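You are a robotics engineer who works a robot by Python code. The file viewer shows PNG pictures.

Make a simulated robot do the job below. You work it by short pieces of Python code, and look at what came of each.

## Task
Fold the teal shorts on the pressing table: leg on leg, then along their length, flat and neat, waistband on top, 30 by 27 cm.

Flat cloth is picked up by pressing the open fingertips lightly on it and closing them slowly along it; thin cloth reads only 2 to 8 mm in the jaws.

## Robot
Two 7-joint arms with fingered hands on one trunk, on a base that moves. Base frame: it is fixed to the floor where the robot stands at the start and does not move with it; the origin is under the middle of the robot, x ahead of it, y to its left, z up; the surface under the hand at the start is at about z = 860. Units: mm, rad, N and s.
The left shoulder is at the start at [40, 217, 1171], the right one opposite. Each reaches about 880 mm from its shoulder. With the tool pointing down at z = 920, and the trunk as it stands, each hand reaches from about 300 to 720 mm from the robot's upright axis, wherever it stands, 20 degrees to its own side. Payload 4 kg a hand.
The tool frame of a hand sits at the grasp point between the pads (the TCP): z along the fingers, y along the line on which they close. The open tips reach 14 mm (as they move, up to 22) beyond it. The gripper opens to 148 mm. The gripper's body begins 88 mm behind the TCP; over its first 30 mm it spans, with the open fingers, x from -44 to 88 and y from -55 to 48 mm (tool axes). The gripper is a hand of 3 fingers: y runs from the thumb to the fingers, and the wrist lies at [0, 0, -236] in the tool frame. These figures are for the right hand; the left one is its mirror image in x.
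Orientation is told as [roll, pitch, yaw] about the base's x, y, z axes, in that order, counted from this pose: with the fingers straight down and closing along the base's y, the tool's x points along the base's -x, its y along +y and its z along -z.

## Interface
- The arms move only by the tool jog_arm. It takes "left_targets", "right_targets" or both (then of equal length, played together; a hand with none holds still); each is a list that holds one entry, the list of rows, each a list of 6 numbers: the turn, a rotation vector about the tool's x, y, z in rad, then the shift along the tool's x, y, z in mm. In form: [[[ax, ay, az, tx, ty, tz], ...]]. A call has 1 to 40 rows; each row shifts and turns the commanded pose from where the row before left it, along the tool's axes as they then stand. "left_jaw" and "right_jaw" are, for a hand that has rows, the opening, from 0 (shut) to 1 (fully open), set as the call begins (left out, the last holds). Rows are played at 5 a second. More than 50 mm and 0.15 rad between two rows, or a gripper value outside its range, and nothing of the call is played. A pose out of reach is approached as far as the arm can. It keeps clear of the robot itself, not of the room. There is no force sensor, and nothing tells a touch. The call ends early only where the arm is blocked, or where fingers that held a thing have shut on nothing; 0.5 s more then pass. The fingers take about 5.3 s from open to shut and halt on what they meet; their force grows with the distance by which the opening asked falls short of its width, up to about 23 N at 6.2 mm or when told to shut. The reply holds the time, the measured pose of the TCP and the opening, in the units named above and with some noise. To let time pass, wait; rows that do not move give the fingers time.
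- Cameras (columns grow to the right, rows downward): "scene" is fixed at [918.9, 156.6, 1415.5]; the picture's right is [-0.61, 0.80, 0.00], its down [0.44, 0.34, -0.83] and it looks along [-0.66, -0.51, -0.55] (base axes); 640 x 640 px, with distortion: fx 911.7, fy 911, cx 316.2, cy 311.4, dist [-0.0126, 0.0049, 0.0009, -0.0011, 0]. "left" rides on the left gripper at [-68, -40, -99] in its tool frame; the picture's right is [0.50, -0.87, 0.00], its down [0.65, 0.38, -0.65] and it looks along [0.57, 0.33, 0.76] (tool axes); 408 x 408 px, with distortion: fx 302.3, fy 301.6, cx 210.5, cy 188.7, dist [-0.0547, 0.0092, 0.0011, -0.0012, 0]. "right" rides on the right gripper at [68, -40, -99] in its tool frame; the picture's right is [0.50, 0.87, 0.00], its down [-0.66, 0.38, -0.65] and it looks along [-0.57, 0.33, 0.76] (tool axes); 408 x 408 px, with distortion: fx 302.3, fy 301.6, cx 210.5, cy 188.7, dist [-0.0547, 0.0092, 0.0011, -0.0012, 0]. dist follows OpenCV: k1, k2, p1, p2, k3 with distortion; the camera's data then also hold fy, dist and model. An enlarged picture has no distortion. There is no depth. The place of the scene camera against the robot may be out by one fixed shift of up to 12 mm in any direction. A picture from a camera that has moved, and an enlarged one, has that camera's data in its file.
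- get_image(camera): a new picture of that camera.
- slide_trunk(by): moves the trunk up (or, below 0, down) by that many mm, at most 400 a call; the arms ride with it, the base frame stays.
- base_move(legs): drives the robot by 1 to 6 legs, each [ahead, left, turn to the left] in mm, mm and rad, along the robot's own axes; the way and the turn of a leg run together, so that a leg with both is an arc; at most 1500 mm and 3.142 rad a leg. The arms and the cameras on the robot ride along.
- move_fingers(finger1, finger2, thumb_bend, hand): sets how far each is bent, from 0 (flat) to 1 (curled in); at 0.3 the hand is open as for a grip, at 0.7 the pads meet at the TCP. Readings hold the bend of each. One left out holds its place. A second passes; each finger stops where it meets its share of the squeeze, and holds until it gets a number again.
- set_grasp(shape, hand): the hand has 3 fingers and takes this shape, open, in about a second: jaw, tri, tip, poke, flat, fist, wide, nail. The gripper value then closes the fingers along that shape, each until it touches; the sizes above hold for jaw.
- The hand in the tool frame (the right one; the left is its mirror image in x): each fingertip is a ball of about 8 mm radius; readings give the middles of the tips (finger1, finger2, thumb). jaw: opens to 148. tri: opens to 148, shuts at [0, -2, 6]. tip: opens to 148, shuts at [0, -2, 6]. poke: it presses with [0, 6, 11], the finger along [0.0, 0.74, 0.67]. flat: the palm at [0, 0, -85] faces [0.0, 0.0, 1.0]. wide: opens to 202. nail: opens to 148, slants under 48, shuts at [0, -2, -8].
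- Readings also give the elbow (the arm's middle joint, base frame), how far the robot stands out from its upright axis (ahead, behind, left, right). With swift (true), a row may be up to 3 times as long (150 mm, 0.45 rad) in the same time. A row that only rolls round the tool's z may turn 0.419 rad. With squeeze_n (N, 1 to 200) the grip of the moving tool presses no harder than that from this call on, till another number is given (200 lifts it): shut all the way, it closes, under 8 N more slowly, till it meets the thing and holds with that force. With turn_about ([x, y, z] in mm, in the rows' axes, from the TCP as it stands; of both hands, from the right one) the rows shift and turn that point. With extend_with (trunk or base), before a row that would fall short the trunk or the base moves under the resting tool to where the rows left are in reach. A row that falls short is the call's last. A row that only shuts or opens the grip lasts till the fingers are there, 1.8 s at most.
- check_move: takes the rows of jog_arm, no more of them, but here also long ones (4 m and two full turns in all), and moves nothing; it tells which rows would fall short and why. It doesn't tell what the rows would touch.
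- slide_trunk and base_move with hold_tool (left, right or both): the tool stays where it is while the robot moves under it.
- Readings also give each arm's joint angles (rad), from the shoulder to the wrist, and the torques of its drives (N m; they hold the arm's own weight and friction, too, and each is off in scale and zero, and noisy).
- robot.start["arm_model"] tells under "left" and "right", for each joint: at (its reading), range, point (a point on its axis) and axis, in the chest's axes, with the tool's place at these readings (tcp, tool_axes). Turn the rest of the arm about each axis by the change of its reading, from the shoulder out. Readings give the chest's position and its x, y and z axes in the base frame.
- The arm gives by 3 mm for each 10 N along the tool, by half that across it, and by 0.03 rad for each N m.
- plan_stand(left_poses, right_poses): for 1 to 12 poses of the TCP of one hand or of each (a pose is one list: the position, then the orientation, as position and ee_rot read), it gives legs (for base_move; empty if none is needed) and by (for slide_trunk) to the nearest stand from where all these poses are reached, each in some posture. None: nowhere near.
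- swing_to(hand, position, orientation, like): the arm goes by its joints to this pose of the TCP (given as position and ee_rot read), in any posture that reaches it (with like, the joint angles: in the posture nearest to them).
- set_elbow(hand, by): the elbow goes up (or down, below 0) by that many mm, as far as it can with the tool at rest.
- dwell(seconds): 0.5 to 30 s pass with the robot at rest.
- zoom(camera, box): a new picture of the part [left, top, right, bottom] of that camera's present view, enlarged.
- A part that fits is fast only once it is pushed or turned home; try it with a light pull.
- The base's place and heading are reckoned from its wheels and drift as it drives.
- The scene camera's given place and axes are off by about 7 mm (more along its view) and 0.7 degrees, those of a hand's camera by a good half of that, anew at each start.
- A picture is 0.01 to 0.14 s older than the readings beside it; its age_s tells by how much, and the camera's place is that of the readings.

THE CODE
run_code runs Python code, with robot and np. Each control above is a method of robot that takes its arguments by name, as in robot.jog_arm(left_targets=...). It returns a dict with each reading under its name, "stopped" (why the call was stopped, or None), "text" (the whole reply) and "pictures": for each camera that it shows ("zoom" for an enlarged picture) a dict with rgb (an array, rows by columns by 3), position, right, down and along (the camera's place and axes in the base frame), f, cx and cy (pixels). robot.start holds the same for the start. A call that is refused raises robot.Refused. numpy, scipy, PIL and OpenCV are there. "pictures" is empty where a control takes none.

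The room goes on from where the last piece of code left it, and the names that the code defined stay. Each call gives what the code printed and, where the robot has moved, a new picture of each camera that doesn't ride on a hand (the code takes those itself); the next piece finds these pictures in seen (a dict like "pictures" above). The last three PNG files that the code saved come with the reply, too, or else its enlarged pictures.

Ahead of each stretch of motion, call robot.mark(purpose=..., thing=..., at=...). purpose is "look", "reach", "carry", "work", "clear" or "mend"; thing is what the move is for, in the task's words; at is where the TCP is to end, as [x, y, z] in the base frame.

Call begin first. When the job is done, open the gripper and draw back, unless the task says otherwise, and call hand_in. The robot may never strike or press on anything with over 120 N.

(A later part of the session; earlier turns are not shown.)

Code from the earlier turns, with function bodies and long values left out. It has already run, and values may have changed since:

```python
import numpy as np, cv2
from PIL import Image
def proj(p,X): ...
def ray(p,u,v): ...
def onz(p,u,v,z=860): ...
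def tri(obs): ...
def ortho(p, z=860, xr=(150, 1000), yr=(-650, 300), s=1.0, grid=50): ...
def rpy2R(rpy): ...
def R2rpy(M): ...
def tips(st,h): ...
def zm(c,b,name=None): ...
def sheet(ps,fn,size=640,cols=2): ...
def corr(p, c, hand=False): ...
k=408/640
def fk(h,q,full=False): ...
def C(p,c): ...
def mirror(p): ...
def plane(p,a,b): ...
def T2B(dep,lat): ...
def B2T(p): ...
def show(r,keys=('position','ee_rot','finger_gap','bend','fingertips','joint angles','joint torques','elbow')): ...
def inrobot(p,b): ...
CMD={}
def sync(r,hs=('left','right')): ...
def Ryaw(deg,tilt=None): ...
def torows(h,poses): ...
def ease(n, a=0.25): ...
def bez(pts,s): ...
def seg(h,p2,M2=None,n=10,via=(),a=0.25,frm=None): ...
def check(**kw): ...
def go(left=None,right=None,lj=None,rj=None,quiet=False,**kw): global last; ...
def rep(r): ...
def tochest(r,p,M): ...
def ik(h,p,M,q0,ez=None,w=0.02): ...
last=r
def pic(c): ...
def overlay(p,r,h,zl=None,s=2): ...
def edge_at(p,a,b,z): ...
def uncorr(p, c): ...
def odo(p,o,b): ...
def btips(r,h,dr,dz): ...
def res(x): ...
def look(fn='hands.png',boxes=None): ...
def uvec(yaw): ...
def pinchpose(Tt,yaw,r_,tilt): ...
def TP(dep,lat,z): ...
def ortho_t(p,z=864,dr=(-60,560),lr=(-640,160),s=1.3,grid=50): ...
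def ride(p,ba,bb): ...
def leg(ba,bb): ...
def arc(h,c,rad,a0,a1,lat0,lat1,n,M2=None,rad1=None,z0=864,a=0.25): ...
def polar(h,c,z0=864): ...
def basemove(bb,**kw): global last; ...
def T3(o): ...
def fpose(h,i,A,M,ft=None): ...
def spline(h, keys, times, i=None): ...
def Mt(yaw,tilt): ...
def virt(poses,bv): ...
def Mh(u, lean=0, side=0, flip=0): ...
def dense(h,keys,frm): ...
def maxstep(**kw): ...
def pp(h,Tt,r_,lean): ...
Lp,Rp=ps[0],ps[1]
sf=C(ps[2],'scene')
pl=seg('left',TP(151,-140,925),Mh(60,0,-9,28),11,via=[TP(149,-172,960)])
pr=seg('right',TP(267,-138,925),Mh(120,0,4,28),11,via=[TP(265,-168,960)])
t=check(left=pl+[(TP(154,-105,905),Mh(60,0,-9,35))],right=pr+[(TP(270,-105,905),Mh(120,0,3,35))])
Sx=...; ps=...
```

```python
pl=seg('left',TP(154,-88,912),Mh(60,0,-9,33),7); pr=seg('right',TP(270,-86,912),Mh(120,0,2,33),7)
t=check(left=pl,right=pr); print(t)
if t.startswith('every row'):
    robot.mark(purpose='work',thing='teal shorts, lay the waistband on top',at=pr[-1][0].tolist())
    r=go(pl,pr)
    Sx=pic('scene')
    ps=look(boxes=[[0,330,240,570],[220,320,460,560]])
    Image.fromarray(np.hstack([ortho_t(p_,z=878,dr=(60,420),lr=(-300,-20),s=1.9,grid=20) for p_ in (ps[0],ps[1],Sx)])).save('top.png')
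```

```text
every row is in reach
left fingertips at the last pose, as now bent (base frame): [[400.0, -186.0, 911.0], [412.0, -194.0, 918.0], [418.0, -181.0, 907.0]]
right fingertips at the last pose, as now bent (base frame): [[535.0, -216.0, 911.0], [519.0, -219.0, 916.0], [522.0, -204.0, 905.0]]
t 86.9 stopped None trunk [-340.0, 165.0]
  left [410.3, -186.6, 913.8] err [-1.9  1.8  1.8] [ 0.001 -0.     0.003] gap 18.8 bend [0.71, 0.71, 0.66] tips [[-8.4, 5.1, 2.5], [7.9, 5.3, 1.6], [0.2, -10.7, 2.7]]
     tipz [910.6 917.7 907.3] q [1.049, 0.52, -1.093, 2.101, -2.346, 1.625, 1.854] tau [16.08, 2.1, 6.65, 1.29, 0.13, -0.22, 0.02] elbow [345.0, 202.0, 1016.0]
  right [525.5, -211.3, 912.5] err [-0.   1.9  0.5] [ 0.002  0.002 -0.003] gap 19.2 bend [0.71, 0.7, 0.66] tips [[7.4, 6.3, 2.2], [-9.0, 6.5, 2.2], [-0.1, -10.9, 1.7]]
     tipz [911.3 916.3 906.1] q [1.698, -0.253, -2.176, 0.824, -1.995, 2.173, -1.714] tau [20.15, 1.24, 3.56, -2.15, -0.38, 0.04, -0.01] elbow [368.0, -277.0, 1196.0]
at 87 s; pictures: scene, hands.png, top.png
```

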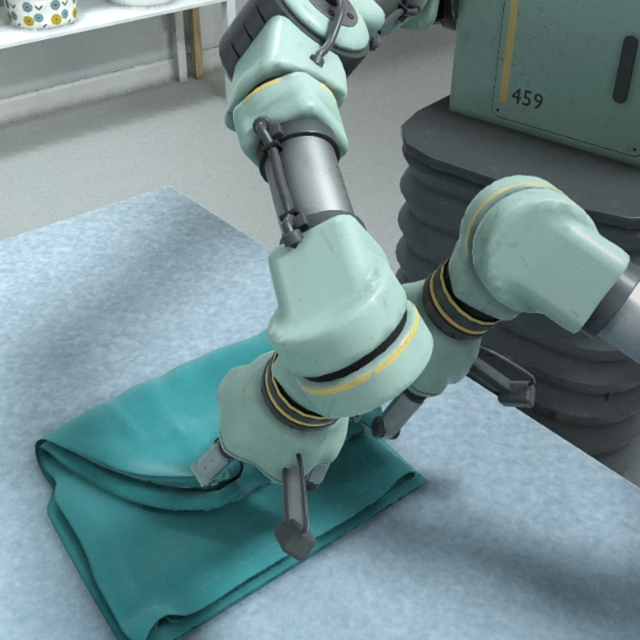

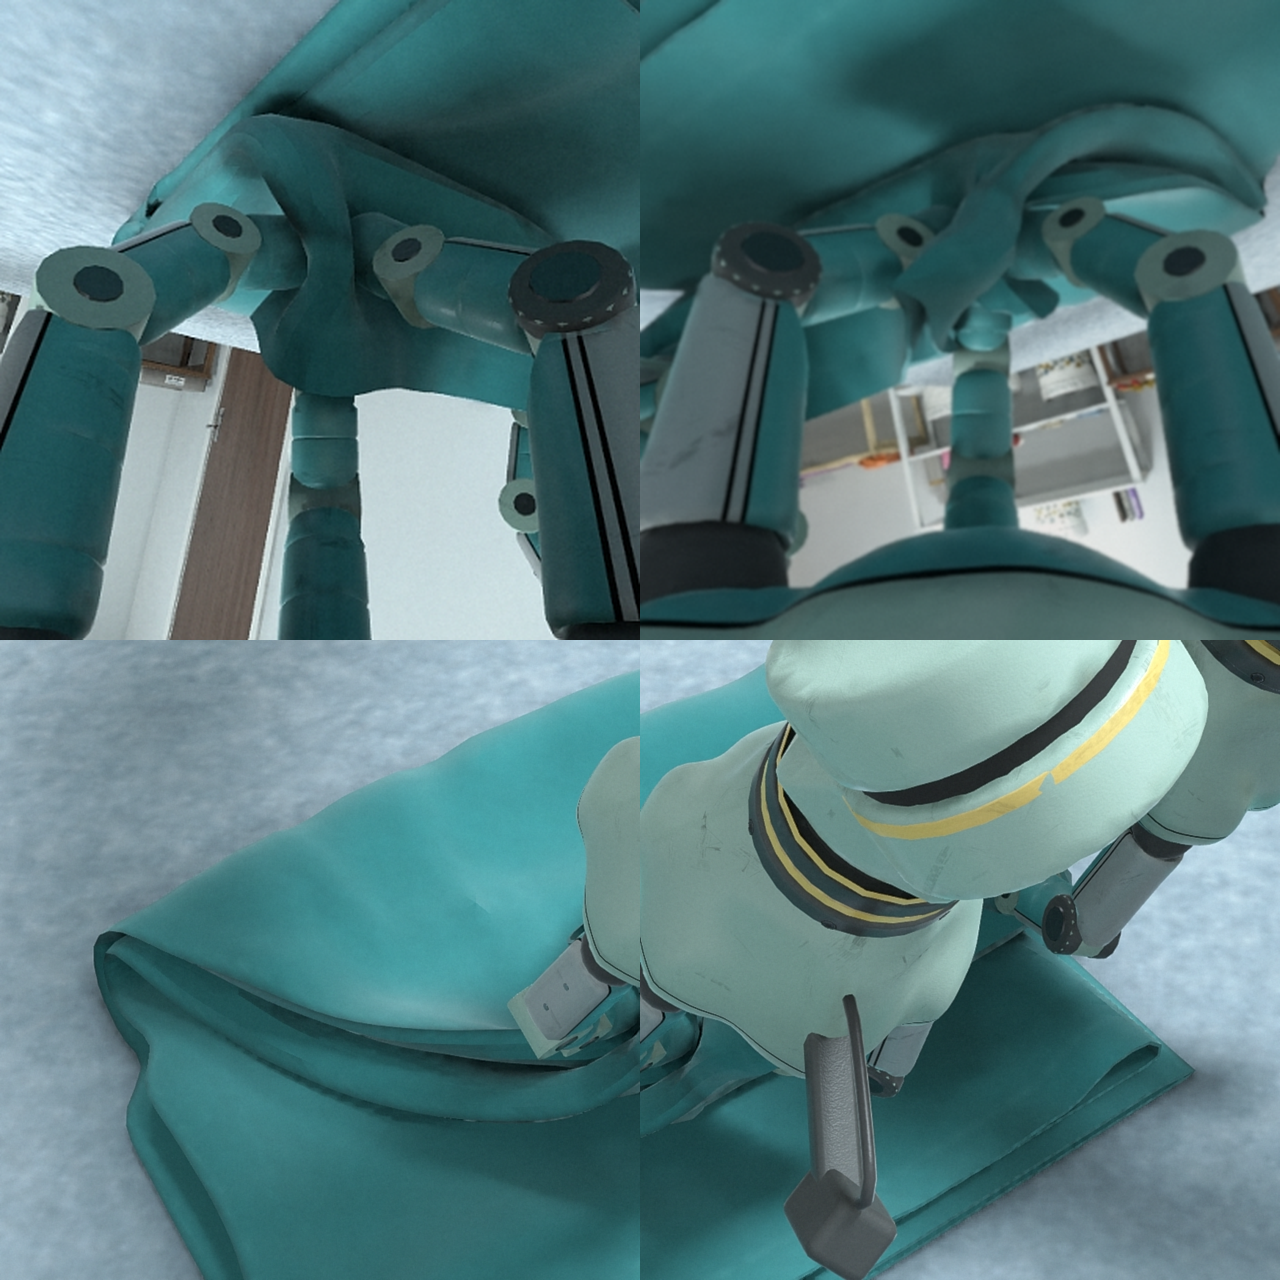

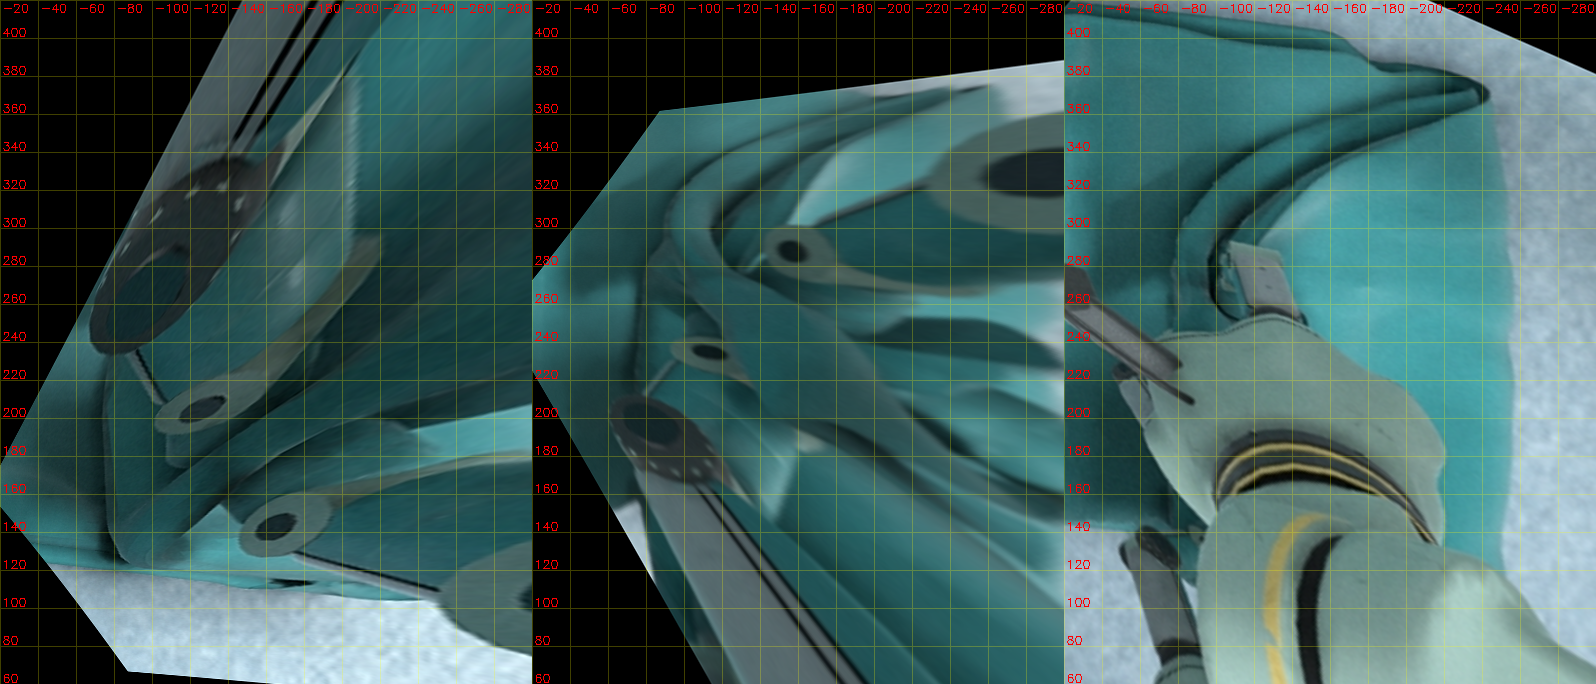

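```python
pl=seg('left',TP(153,-90,911),Mh(60,0,-9,28),7); pr=seg('right',TP(271,-88,911),Mh(120,0,3,28),7)
t=check(left=pl,right=pr); print(t)
if t.startswith('every row'):
    robot.mark(purpose='clear',thing='teal shorts, let go of the waistband',at=pr[-1][0].tolist())
    r=go(pl,pr,lj=0.39,rj=0.39)
    for h in CMD: print(h,[(B2T(t).round(0).tolist(),round(t[2],1)) for t in tips(last,h)])
    Sx=pic('scene')
    ps=look(boxes=[[120,380,320,580],[270,330,470,530]])
```

```text
every row is in reach
left fingertips at the last pose, as now bent (base frame): [[399.0, -187.0, 910.0], [411.0, -196.0, 916.0], [416.0, -182.0, 907.0]]
right fingertips at the last pose, as now bent (base frame): [[535.0, -218.0, 910.0], [519.0, -222.0, 914.0], [522.0, -205.0, 905.0]]
t 89.6 stopped None trunk [-340.0, 165.0]
  left [408.9, -187.6, 912.6] err [-1.9  2.5  1.6] [-0.007 -0.001  0.004] gap 58.4 bend [0.54, 0.54, 0.54] tips [[-31.8, 18.8, 5.9], [32.0, 18.0, 5.3], [-0.3, -37.4, 5.8]]
     tipz [902.5 925.6 894.7] q [1.108, 0.489, -1.15, 2.107, -2.396, 1.693, 1.881] tau [16.63, 1.44, 6.71, 0.93, 0.0, -0.33, 0.03] elbow [356.0, 190.0, 1030.0]
  right [526.1, -213.1, 910.9] err [ 0.   2.3 -0.1] [-0.004 -0.003  0.002] gap 58.4 bend [0.54, 0.54, 0.54] tips [[32.1, 17.8, 6.6], [-32.0, 19.4, 5.4], [-0.1, -37.0, 6.1]]
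     tipz [903.2 922.4 891.2] q [1.705, -0.175, -2.096, 0.922, -1.983, 2.1, -1.634] tau [20.84, 1.42, 3.89, -1.71, -0.22, 0.0, 0.01] elbow [373.0, -303.0, 1202.0]
left [([115.0, -94.0], np.float64(902.5)), ([170.0, -117.0], np.float64(925.6)), ([170.0, -61.0], np.float64(894.7))]
right [([307.0, -89.0], np.float64(903.2)), ([252.0, -117.0], np.float64(922.4)), ([252.0, -60.0], np.float64(891.2))]
at 90 s; pictures: scene, hands.png
```

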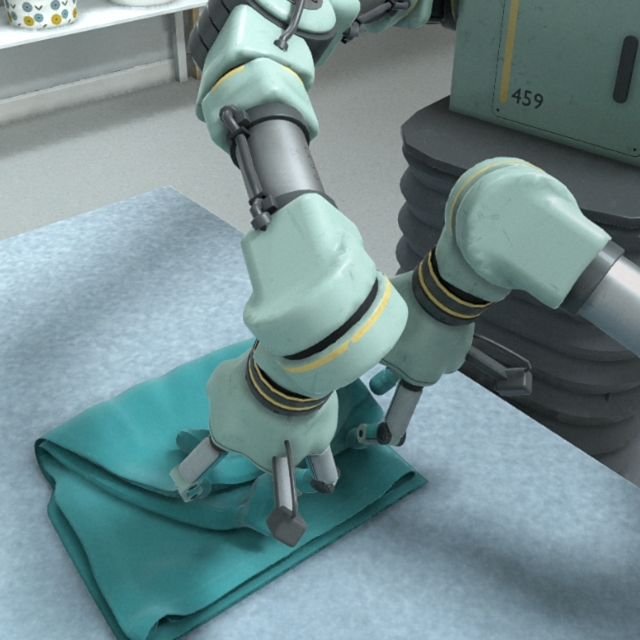

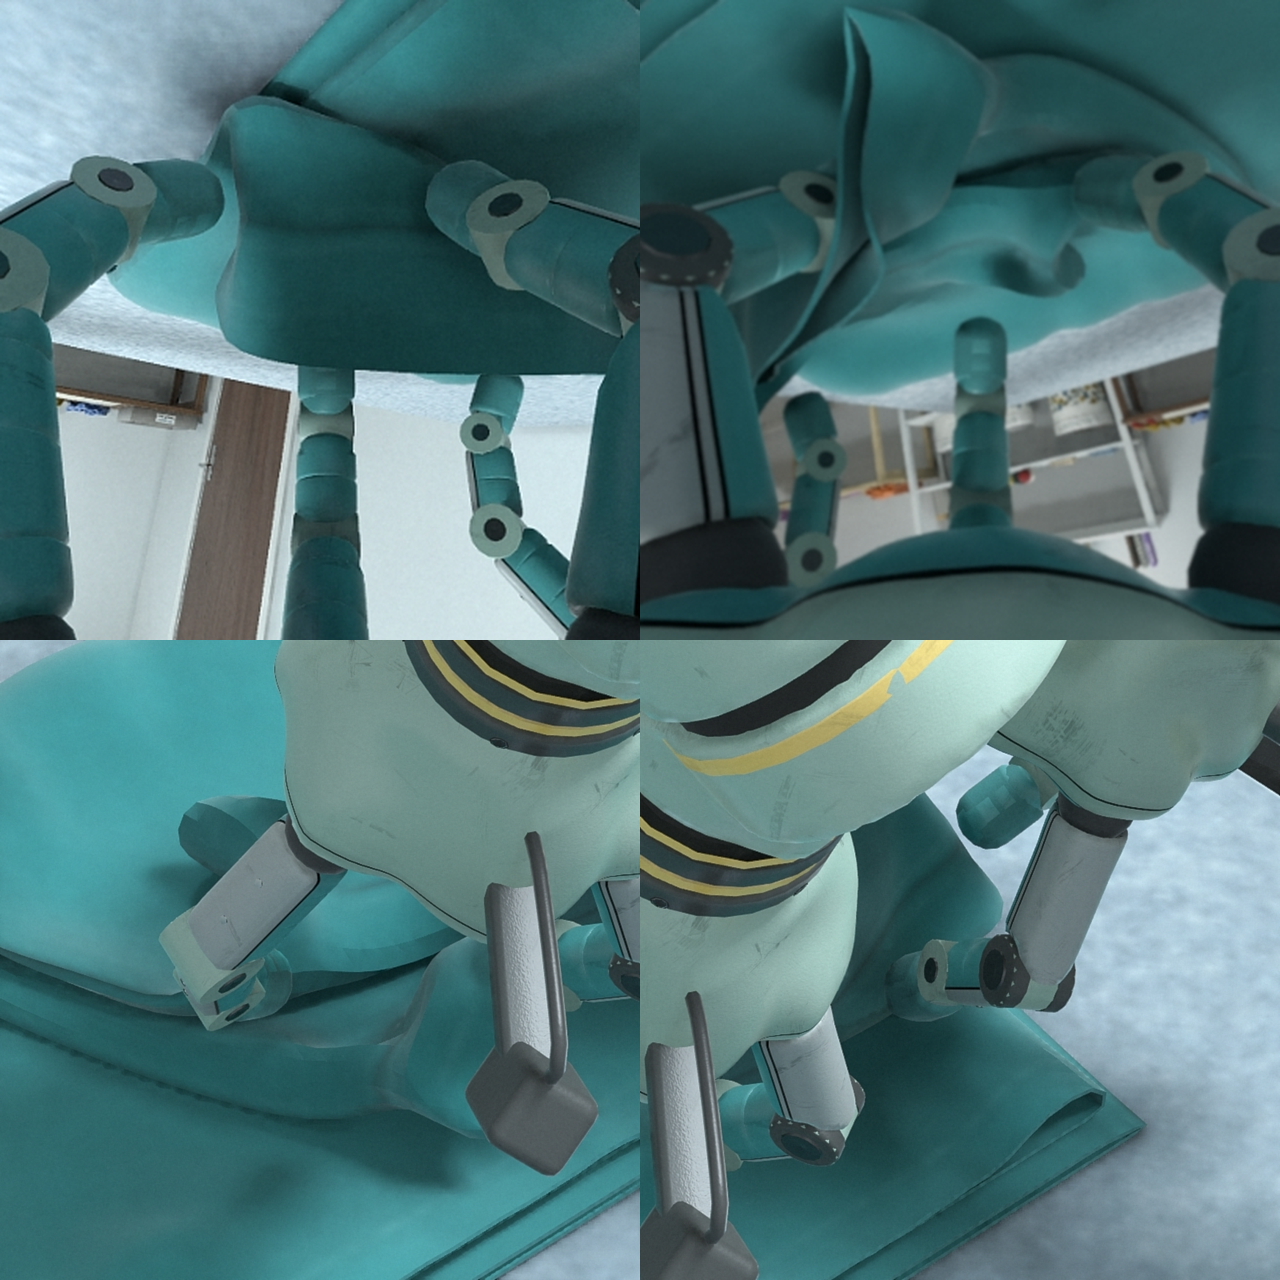

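```python
Lp,Rp=ps[0],ps[1]; sc=C(ps[2],'scene')
rz=C(zm('right',[150,90,330,270]),'right')
print('corner tip',T3([(sc,180,190),(Rp,445*k,270*k)]),T3([(sc,200,162),(Rp,420*k,293*k)]))
print('inner seam pt',T3([(sc,385,455),(Rp,348*k,62*k)]))
print('L waist top',[ (z,B2T(onz(Lp,232*k,350*k,z)).round()) for z in (910,920,930)])
Image.fromarray(rz['rgb']).resize((816,816),Image.LANCZOS).save('rz.png')
Image.fromarray(np.hstack([ortho_t(p_,z=890,dr=(160,380),lr=(-220,0),s=3,grid=20) for p_ in (Rp,sc)])).save('top.png')
```

```text
corner tip (array([ 288.1, -150. ]), np.float64(896.8), array([0.4, 0.4])) (array([ 277.1, -154.2]), np.float64(899.5), array([2.6, 2.6]))
inner seam pt (array([297.5, -46.5]), np.float64(889.4), array([0., 0.]))
L waist top [(910, array([ 169., -210.])), (920, array([ 154., -164.])), (930, array([ 139., -117.]))]
at 90 s; pictures: rz.png, top.png
```

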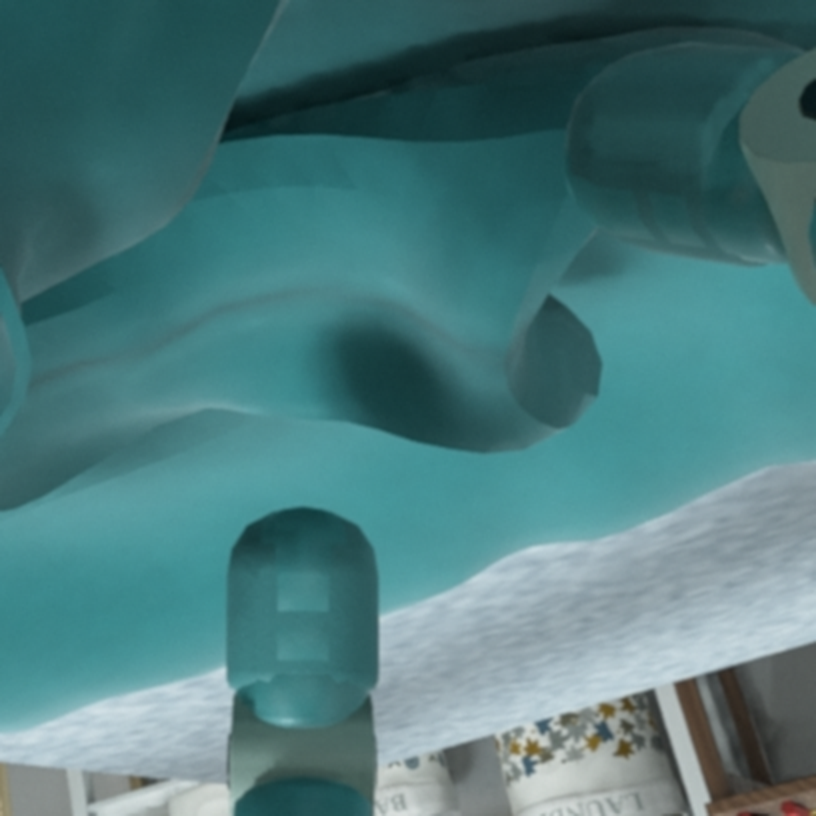

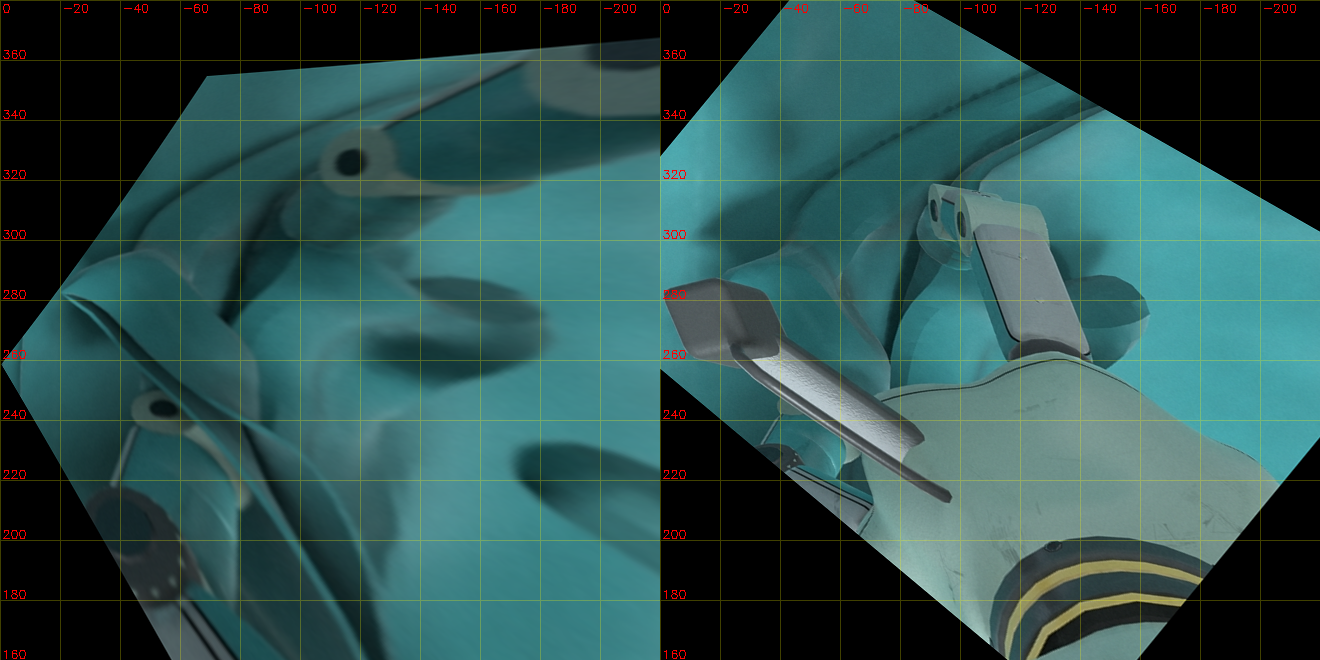

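```python
def Aoff(h,r_): return np.array([(0.866 if h=='left' else -0.866)*r_,0.5*r_,6])
def ap(h,A,M,r_): return (np.asarray(A,float)-M@Aoff(h,r_),M)
RW=73
kr=[ap('right',TP(258,-138,924),Mh(120,0,2,20),51),ap('right',TP(266,-166,915),Mh(120,0,0,7),65),ap('right',TP(272,-178,893),Mh(120,0,-2,-7),RW)]
kl=[ap('left',TP(167,-122,916),Mh(60,0,-8,19),37),ap('left',TP(164,-126,906),Mh(60,0,-6,8),37),ap('left',TP(162,-128,897),Mh(60,0,-5,-2),37)]
pr=spline('right',kr,[5,10,15]); pl=spline('left',kl,[5,10,15])
for kx,r_ in zip(kr,(51,65,RW)): print('R thumb',B2T(kx[0]+kx[1]@[0,-r_,6]).round(),(kx[0]+kx[1]@[0,-r_,6])[2].round(),'B',B2T(kx[0]+kx[1]@[.866*r_,.5*r_,6]).round(),(kx[0]+kx[1]@[.866*r_,.5*r_,6])[2].round())
for kx in kl: print('L thumb',B2T(kx[0]+kx[1]@[0,-37,6]).round(),(kx[0]+kx[1]@[0,-37,6])[2].round())
t=check(left=pl,right=pr); print(t)
if t.startswith('every row'):
    robot.mark(purpose='work',thing='teal shorts, brush the waistband flat',at=pr[-1][0].tolist())
    r=go(pl,pr,rj=(2*RW-16)/148)
    for h in CMD: print(h,[(B2T(t).round(0).tolist(),round(t[2],1)) for t in tips(last,h)])
    Sx=pic('scene')
    ps=look(boxes=[[100,380,320,600],[260,330,460,530]])
```

```text
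R thumb [258. -55.] 894.0 B [334. -97.] 906.0
R thumb [266. -54.] 901.0 B [ 363. -110.] 908.0
R thumb [272. -53.] 908.0 B [ 381. -116.] 904.0
L thumb [167. -61.] 895.0
L thumb [164. -63.] 897.0
L thumb [162. -64.] 899.0
every row is in reach
left fingertips at the last pose, as now bent (base frame): [[362.0, -183.0, 895.0], [409.0, -227.0, 899.0], [424.0, -165.0, 901.0]]
right fingertips at the last pose, as now bent (base frame): [[592.0, -257.0, 904.0], [531.0, -276.0, 898.0], [546.0, -214.0, 906.0]]
t 93.8 stopped None trunk [-340.0, 165.0]
  left [398.0, -192.5, 904.2] err [-1.7  1.2  1.7] [0.002 0.001 0.003] gap 58.4 bend [0.54, 0.54, 0.54] tips [[-31.8, 18.8, 5.9], [32.0, 18.0, 5.3], [-0.3, -37.4, 5.8]]
     tipz [895.1 899.4 901.2] q [1.44, 0.195, -1.511, 1.944, -2.477, 2.079, 1.904] tau [17.48, -0.16, 7.25, 0.22, -0.07, 0.02, 0.01] elbow [405.0, 81.0, 1123.0]
  right [556.1, -249.9, 907.9] err [ 0.3  1.5 -0. ] [-0.003  0.001  0.002] gap 130.8 bend [0.35, 0.35, 0.35] tips [[62.9, 35.5, 5.4], [-62.7, 36.3, 5.9], [-0.7, -72.1, 6.0]]
     tipz [905.1 893.4 908.1] q [1.606, 0.351, -1.709, 1.415, -1.983, 1.58, -1.335] tau [20.12, -0.6, 6.5, -0.19, -0.09, -0.12, 0.0] elbow [361.0, -489.0, 1177.0]
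left [([105.0, -95.0], np.float64(895.1)), ([160.0, -127.0], np.float64(899.4)), ([160.0, -63.0], np.float64(901.2))]
right [([381.0, -113.0], np.float64(905.1)), ([272.0, -176.0], np.float64(893.4)), ([272.0, -52.0], np.float64(908.1))]
at 94 s; pictures: scene, hands.png
```

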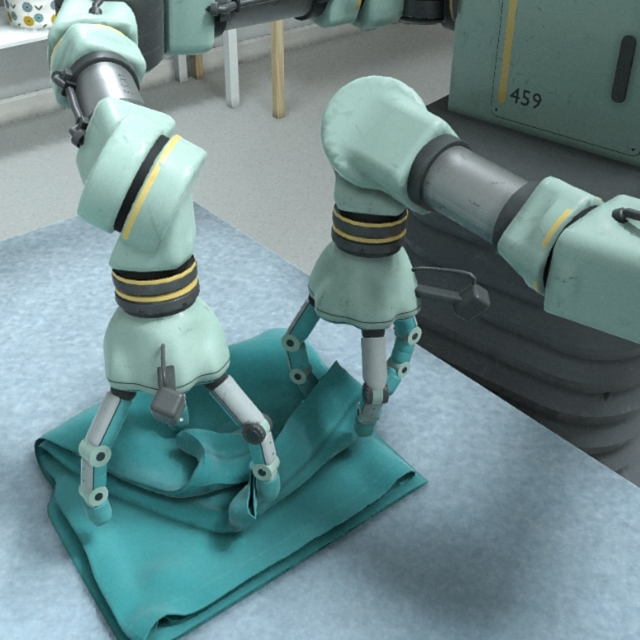

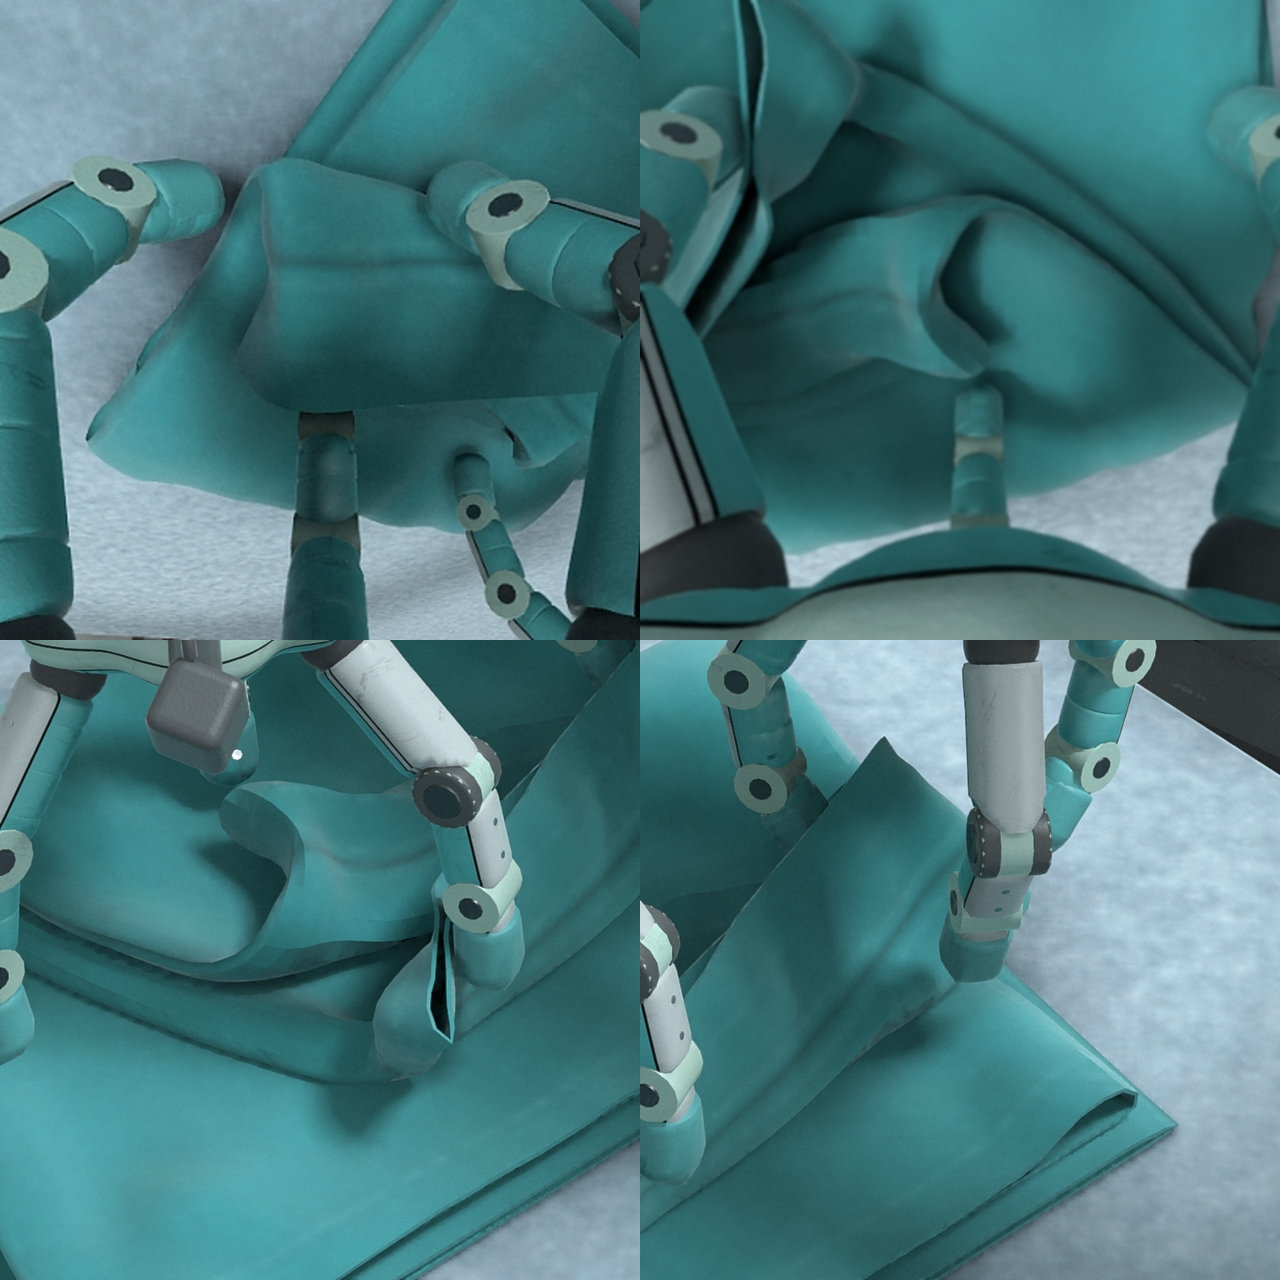

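```python
kr=[ap('right',TP(273,-135,895),Mh(120,0,-2,-9),RW),ap('right',TP(275,-75,896),Mh(120,0,-2,-12),RW),ap('right',TP(277,-18,894),Mh(120,0,-2,-14),RW)]
kl=[ap('left',TP(161,-100,896),Mh(60,0,-5,-8),37),ap('left',TP(160,-55,895),Mh(60,0,-5,-15),37),ap('left',TP(160,-12,893),Mh(60,0,-5,-18),37)]
pr=spline('right',kr,[6,12,18]); pl=spline('left',kl,[6,12,18])
t=check(left=pl,right=pr); print(t)
if t.startswith('every row'):
    robot.mark(purpose='work',thing='teal shorts, brush the waistband flat',at=pr[-1][0].tolist())
    r=go(pl,pr)
    for h in CMD: print(h,[(B2T(t).round(0).tolist(),round(t[2],1)) for t in tips(last,h)])
    Sx=pic('scene')
    ps=look(boxes=[[100,400,320,620],[260,350,460,550]])
```

```text
every row is in reach
left fingertips at the last pose, as now bent (base frame): [[387.0, -70.0, 900.0], [434.0, -113.0, 895.0], [448.0, -54.0, 915.0]]
right fingertips at the last pose, as now bent (base frame): [[668.0, -113.0, 913.0], [548.0, -147.0, 894.0], [576.0, -28.0, 925.0]]
t 98.3 stopped None trunk [-340.0, 165.0]
  left [421.9, -80.7, 908.6] err [-2.   2.4  1.5] [-0.003  0.002  0.002] gap 58.4 bend [0.54, 0.54, 0.54] tips [[-31.8, 18.8, 5.9], [32.0, 18.0, 5.3], [-0.3, -37.4, 5.8]]
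     tipz [899.9 895.4 914.6] q [1.585, 0.33, -1.707, 2.026, -2.491, 2.187, 1.792] tau [18.03, 0.48, 6.93, -0.49, -0.08, 0.14, 0.05] elbow [402.0, 130.0, 1171.0]
  right [596.9, -96.5, 915.9] err [-0.2  2.6 -0.4] [-0.001  0.001  0.002] gap 131.2 bend [0.35, 0.35, 0.35] tips [[62.9, 35.5, 5.4], [-63.4, 36.9, 5.6], [-0.7, -72.1, 6.0]]
     tipz [913.3 893.9 923.8] q [1.55, -0.023, -1.613, 0.974, -1.948, 1.529, -1.386] tau [21.48, 0.31, 5.08, 0.89, 0.02, -0.18, -0.03] elbow [381.0, -355.0, 1161.0]
left [([102.0, 21.0], np.float64(899.9)), ([158.0, -10.0], np.float64(895.4)), ([157.0, 51.0], np.float64(914.6))]
right [([385.0, 46.0], np.float64(913.3)), ([276.0, -16.0], np.float64(893.9)), ([276.0, 106.0], np.float64(923.8))]
at 98 s; pictures: scene, hands.png
```

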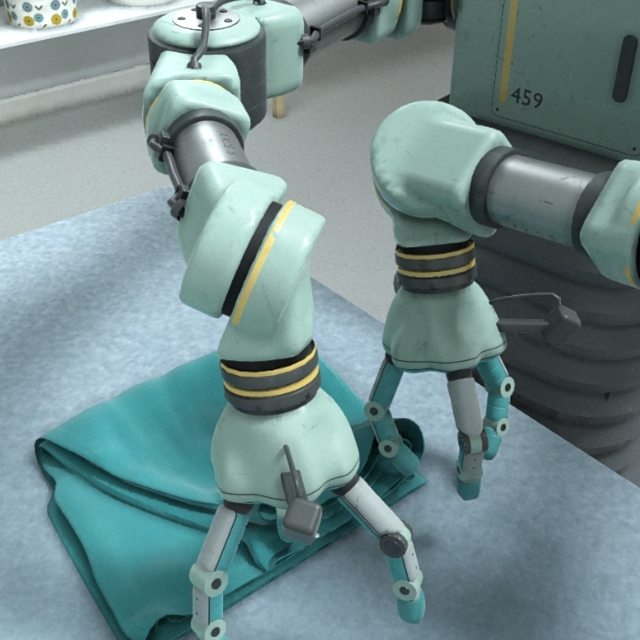

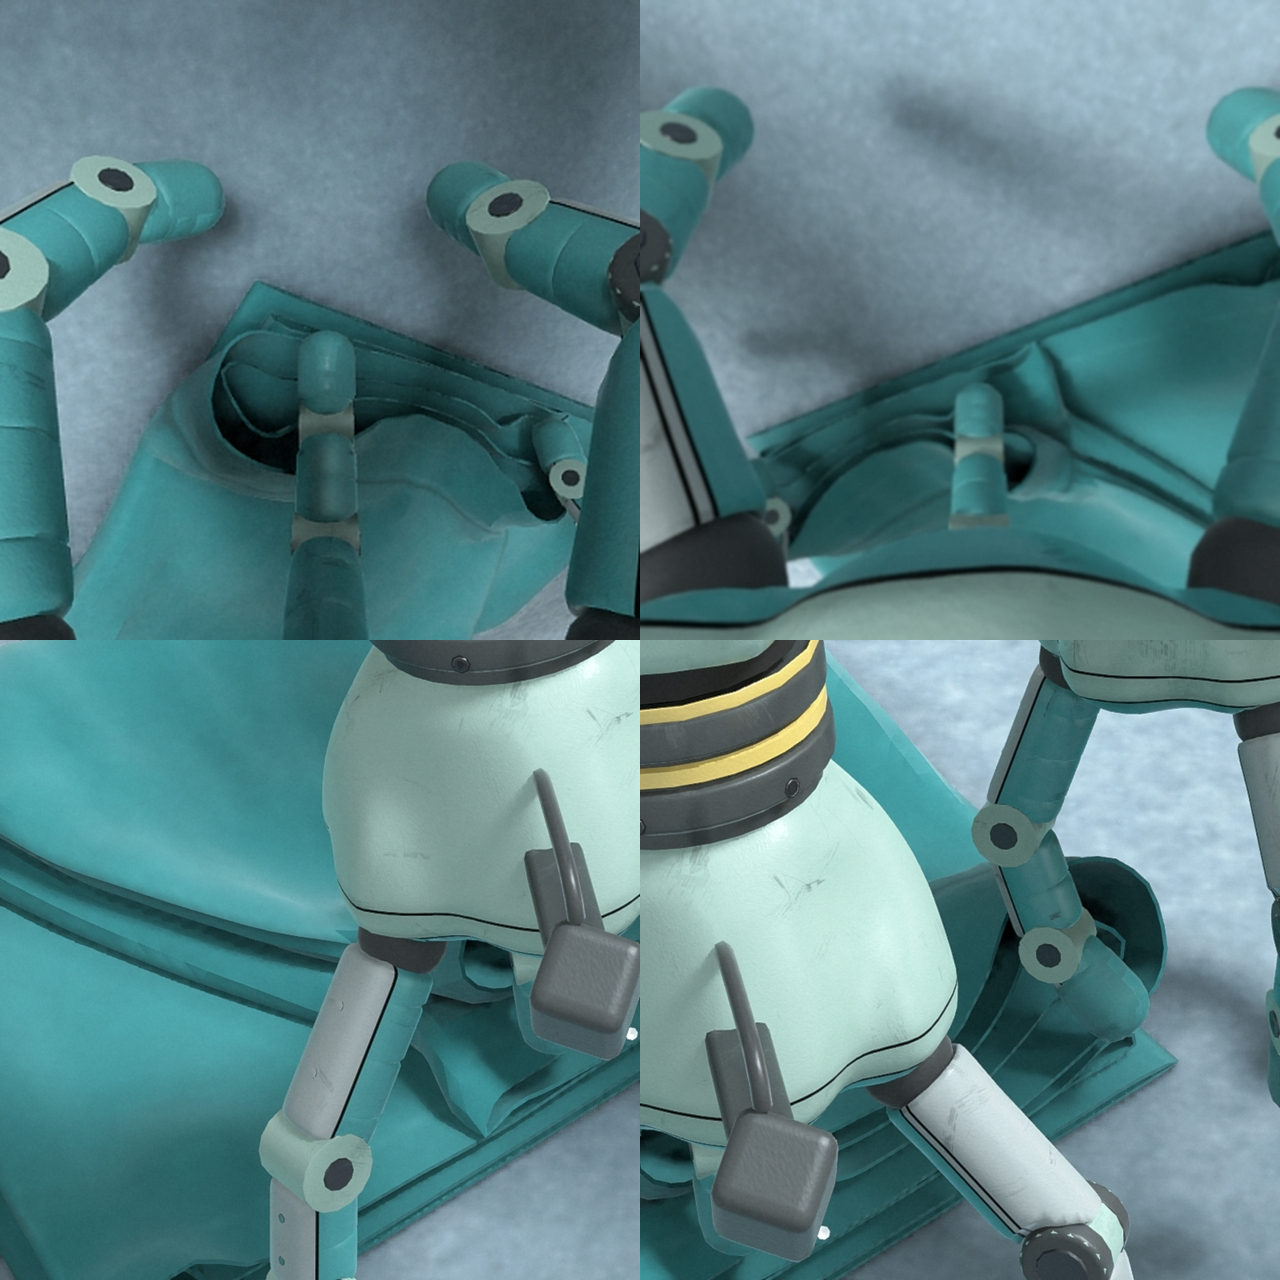

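```python
def gam(p,g=0.65): return (255*(p['rgb']/255.)**g).astype(np.uint8)
lz=C(zm('left',[80,160,400,408]),'left'); rz=C(zm('right',[70,190,330,408]),'right')
Image.fromarray(gam(lz)[::-1,::-1]).resize((900,900),Image.LANCZOS).save('lz.png')
Image.fromarray(gam(rz)[::-1,::-1]).resize((900,900),Image.LANCZOS).save('rz.png')
Lp,Rp=ps[0],ps[1]; s3=C(ps[3],'scene')
print('loop top-left',T3([(Lp,212*k,398*k),(s3,500,255)]))
print('mouth top',[(z,B2T(onz(Lp,400*k,415*k,z)).round()) for z in (885,895,905,915)])
print('mouth top R',T3([(Lp,400*k,415*k),(Rp,240*k,447*k)]))
print('outer corner',T3([(Lp,545*k,520*k),(Rp,375*k,488*k)]))
```

```text
loop top-left (array([127.8, -29.2]), np.float64(901.0), array([1.5, 1.5]))
mouth top [(885, array([204., -30.])), (895, array([196., -23.])), (905, array([187., -17.])), (915, array([179., -10.]))]
mouth top R (array([212. , -34.3]), np.float64(874.9), array([1.9, 1.9]))
outer corner (array([278.8, -44.4]), np.float64(911.5), array([0.3, 0.3]))
at 98 s; pictures: lz.png, rz.png
```

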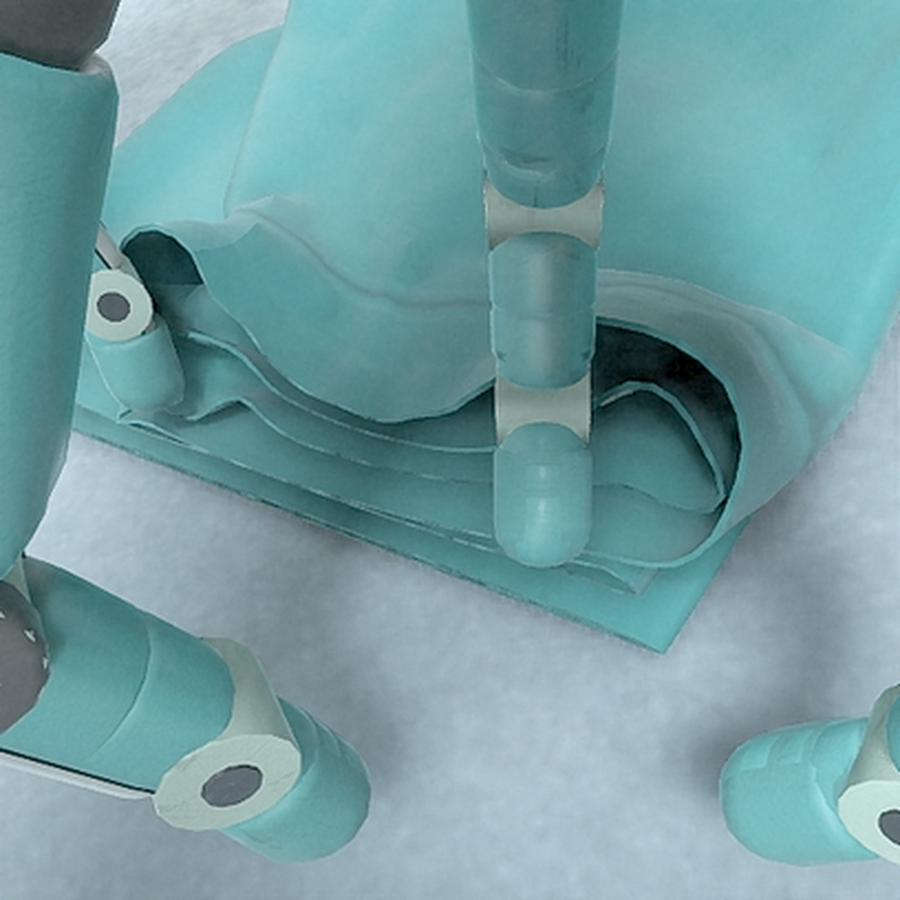

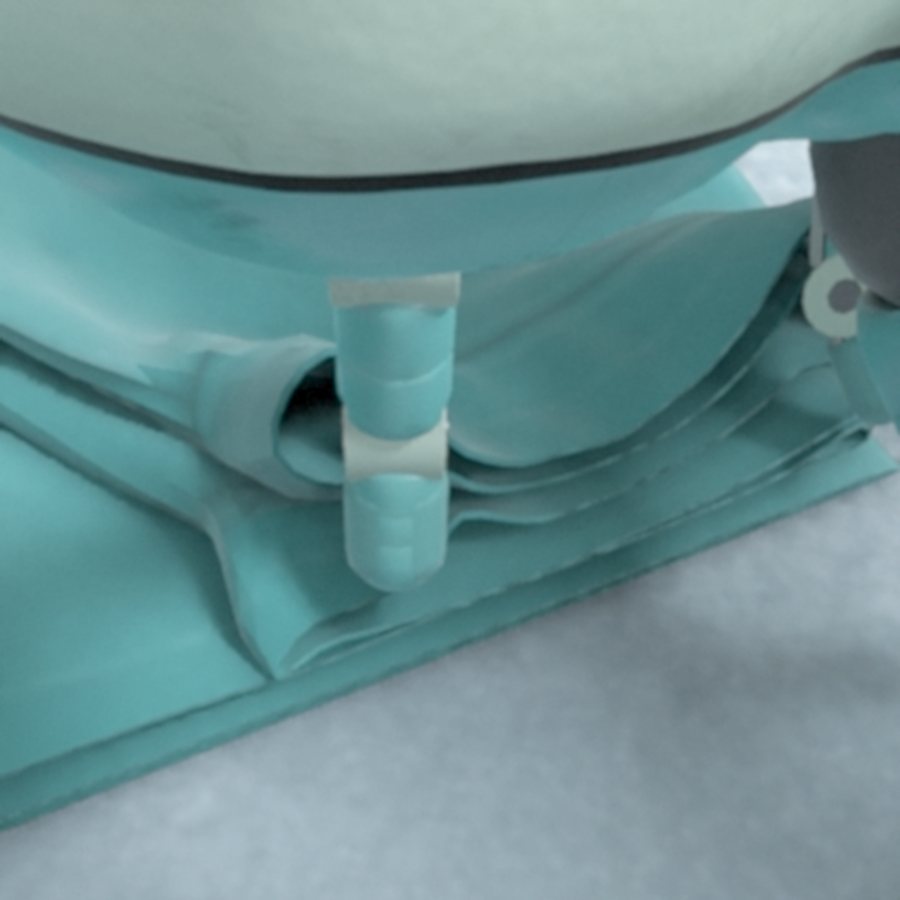

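```python
MR=Mh(120,0,-3,-15); ML=Mh(60,0,-2,-18)
kr=[ap('right',TP(274,-16,926),MR,RW),ap('right',TP(264,-60,922),MR,RW),ap('right',TP(266,-64,887),MR,RW),ap('right',TP(276,-62,885),MR,RW),ap('right',TP(302,-56,884.5),MR,RW)]
kl=[ap('left',TP(158,-6,925),ML,37),ap('left',TP(154,-25,940),ML,37),ap('left',TP(152,-45,940),ML,37)]
pr=spline('right',kr,[3,6,10,12,17]); pl=spline('left',kl,[3,6,10]); pl+=[pl[-1]]*7
t=check(left=pl,right=pr); print(t)
if t.startswith('every row'):
    robot.mark(purpose='work',thing='teal shorts, smooth the waistband',at=pr[-1][0].tolist())
    r=go(pl,pr)
    for h in CMD: print(h,[(B2T(t).round(0).tolist(),round(t[2],1)) for t in tips(last,h)])
    Sx=pic('scene')
    ps=look(boxes=[[100,400,320,620],[260,350,460,550]])
    lz=C(zm('left',[80,100,408,408]),'left'); Image.fromarray(gam(lz)[::-1,::-1]).resize((900,900),Image.LANCZOS).save('lz.png')
```

```text
every row is in reach
left fingertips at the last pose, as now bent (base frame): [[371.0, -101.0, 950.0], [419.0, -143.0, 942.0], [432.0, -84.0, 962.0]]
right fingertips at the last pose, as now bent (base frame): [[683.0, -157.0, 907.0], [564.0, -190.0, 885.0], [591.0, -71.0, 917.0]]
t 102.3 stopped None trunk [-340.0, 165.0]
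  left [406.6, -111.7, 957.0] err [-2.1  2.   2. ] [ 0.002 -0.001 -0.002] gap 58.4 bend [0.54, 0.54, 0.54] tips [[-31.8, 18.8, 5.9], [32.0, 18.0, 5.3], [-0.3, -37.4, 5.8]]
     tipz [950.  942.8 962.2] q [1.672, 0.237, -1.642, 1.965, -2.367, 2.271, 1.77] tau [18.08, 0.99, 7.26, -0.66, 0.0, 0.15, -0.01] elbow [405.0, 96.0, 1204.0]
  right [611.9, -141.0, 908.3] err [-0.5  1.4 -0.2] [-0.     0.003  0.   ] gap 130.8 bend [0.35, 0.34, 0.35] tips [[62.9, 35.5, 5.4], [-63.5, 37.4, 6.1], [-0.7, -72.1, 6.0]]
     tipz [906.7 884.1 916.8] q [1.539, 0.077, -1.621, 1.016, -1.93, 1.485, -1.421] tau [21.22, -0.51, 5.25, 0.52, -0.21, -0.53, 0.01] elbow [380.0, -391.0, 1157.0]
left [([94.0, -13.0], np.float64(950.0)), ([150.0, -43.0], np.float64(942.8)), ([150.0, 18.0], np.float64(962.2))]
right [([410.0, 5.0], np.float64(906.7)), ([301.0, -56.0], np.float64(884.1)), ([301.0, 66.0], np.float64(916.8))]
at 103 s; pictures: scene, hands.png, lz.png
```

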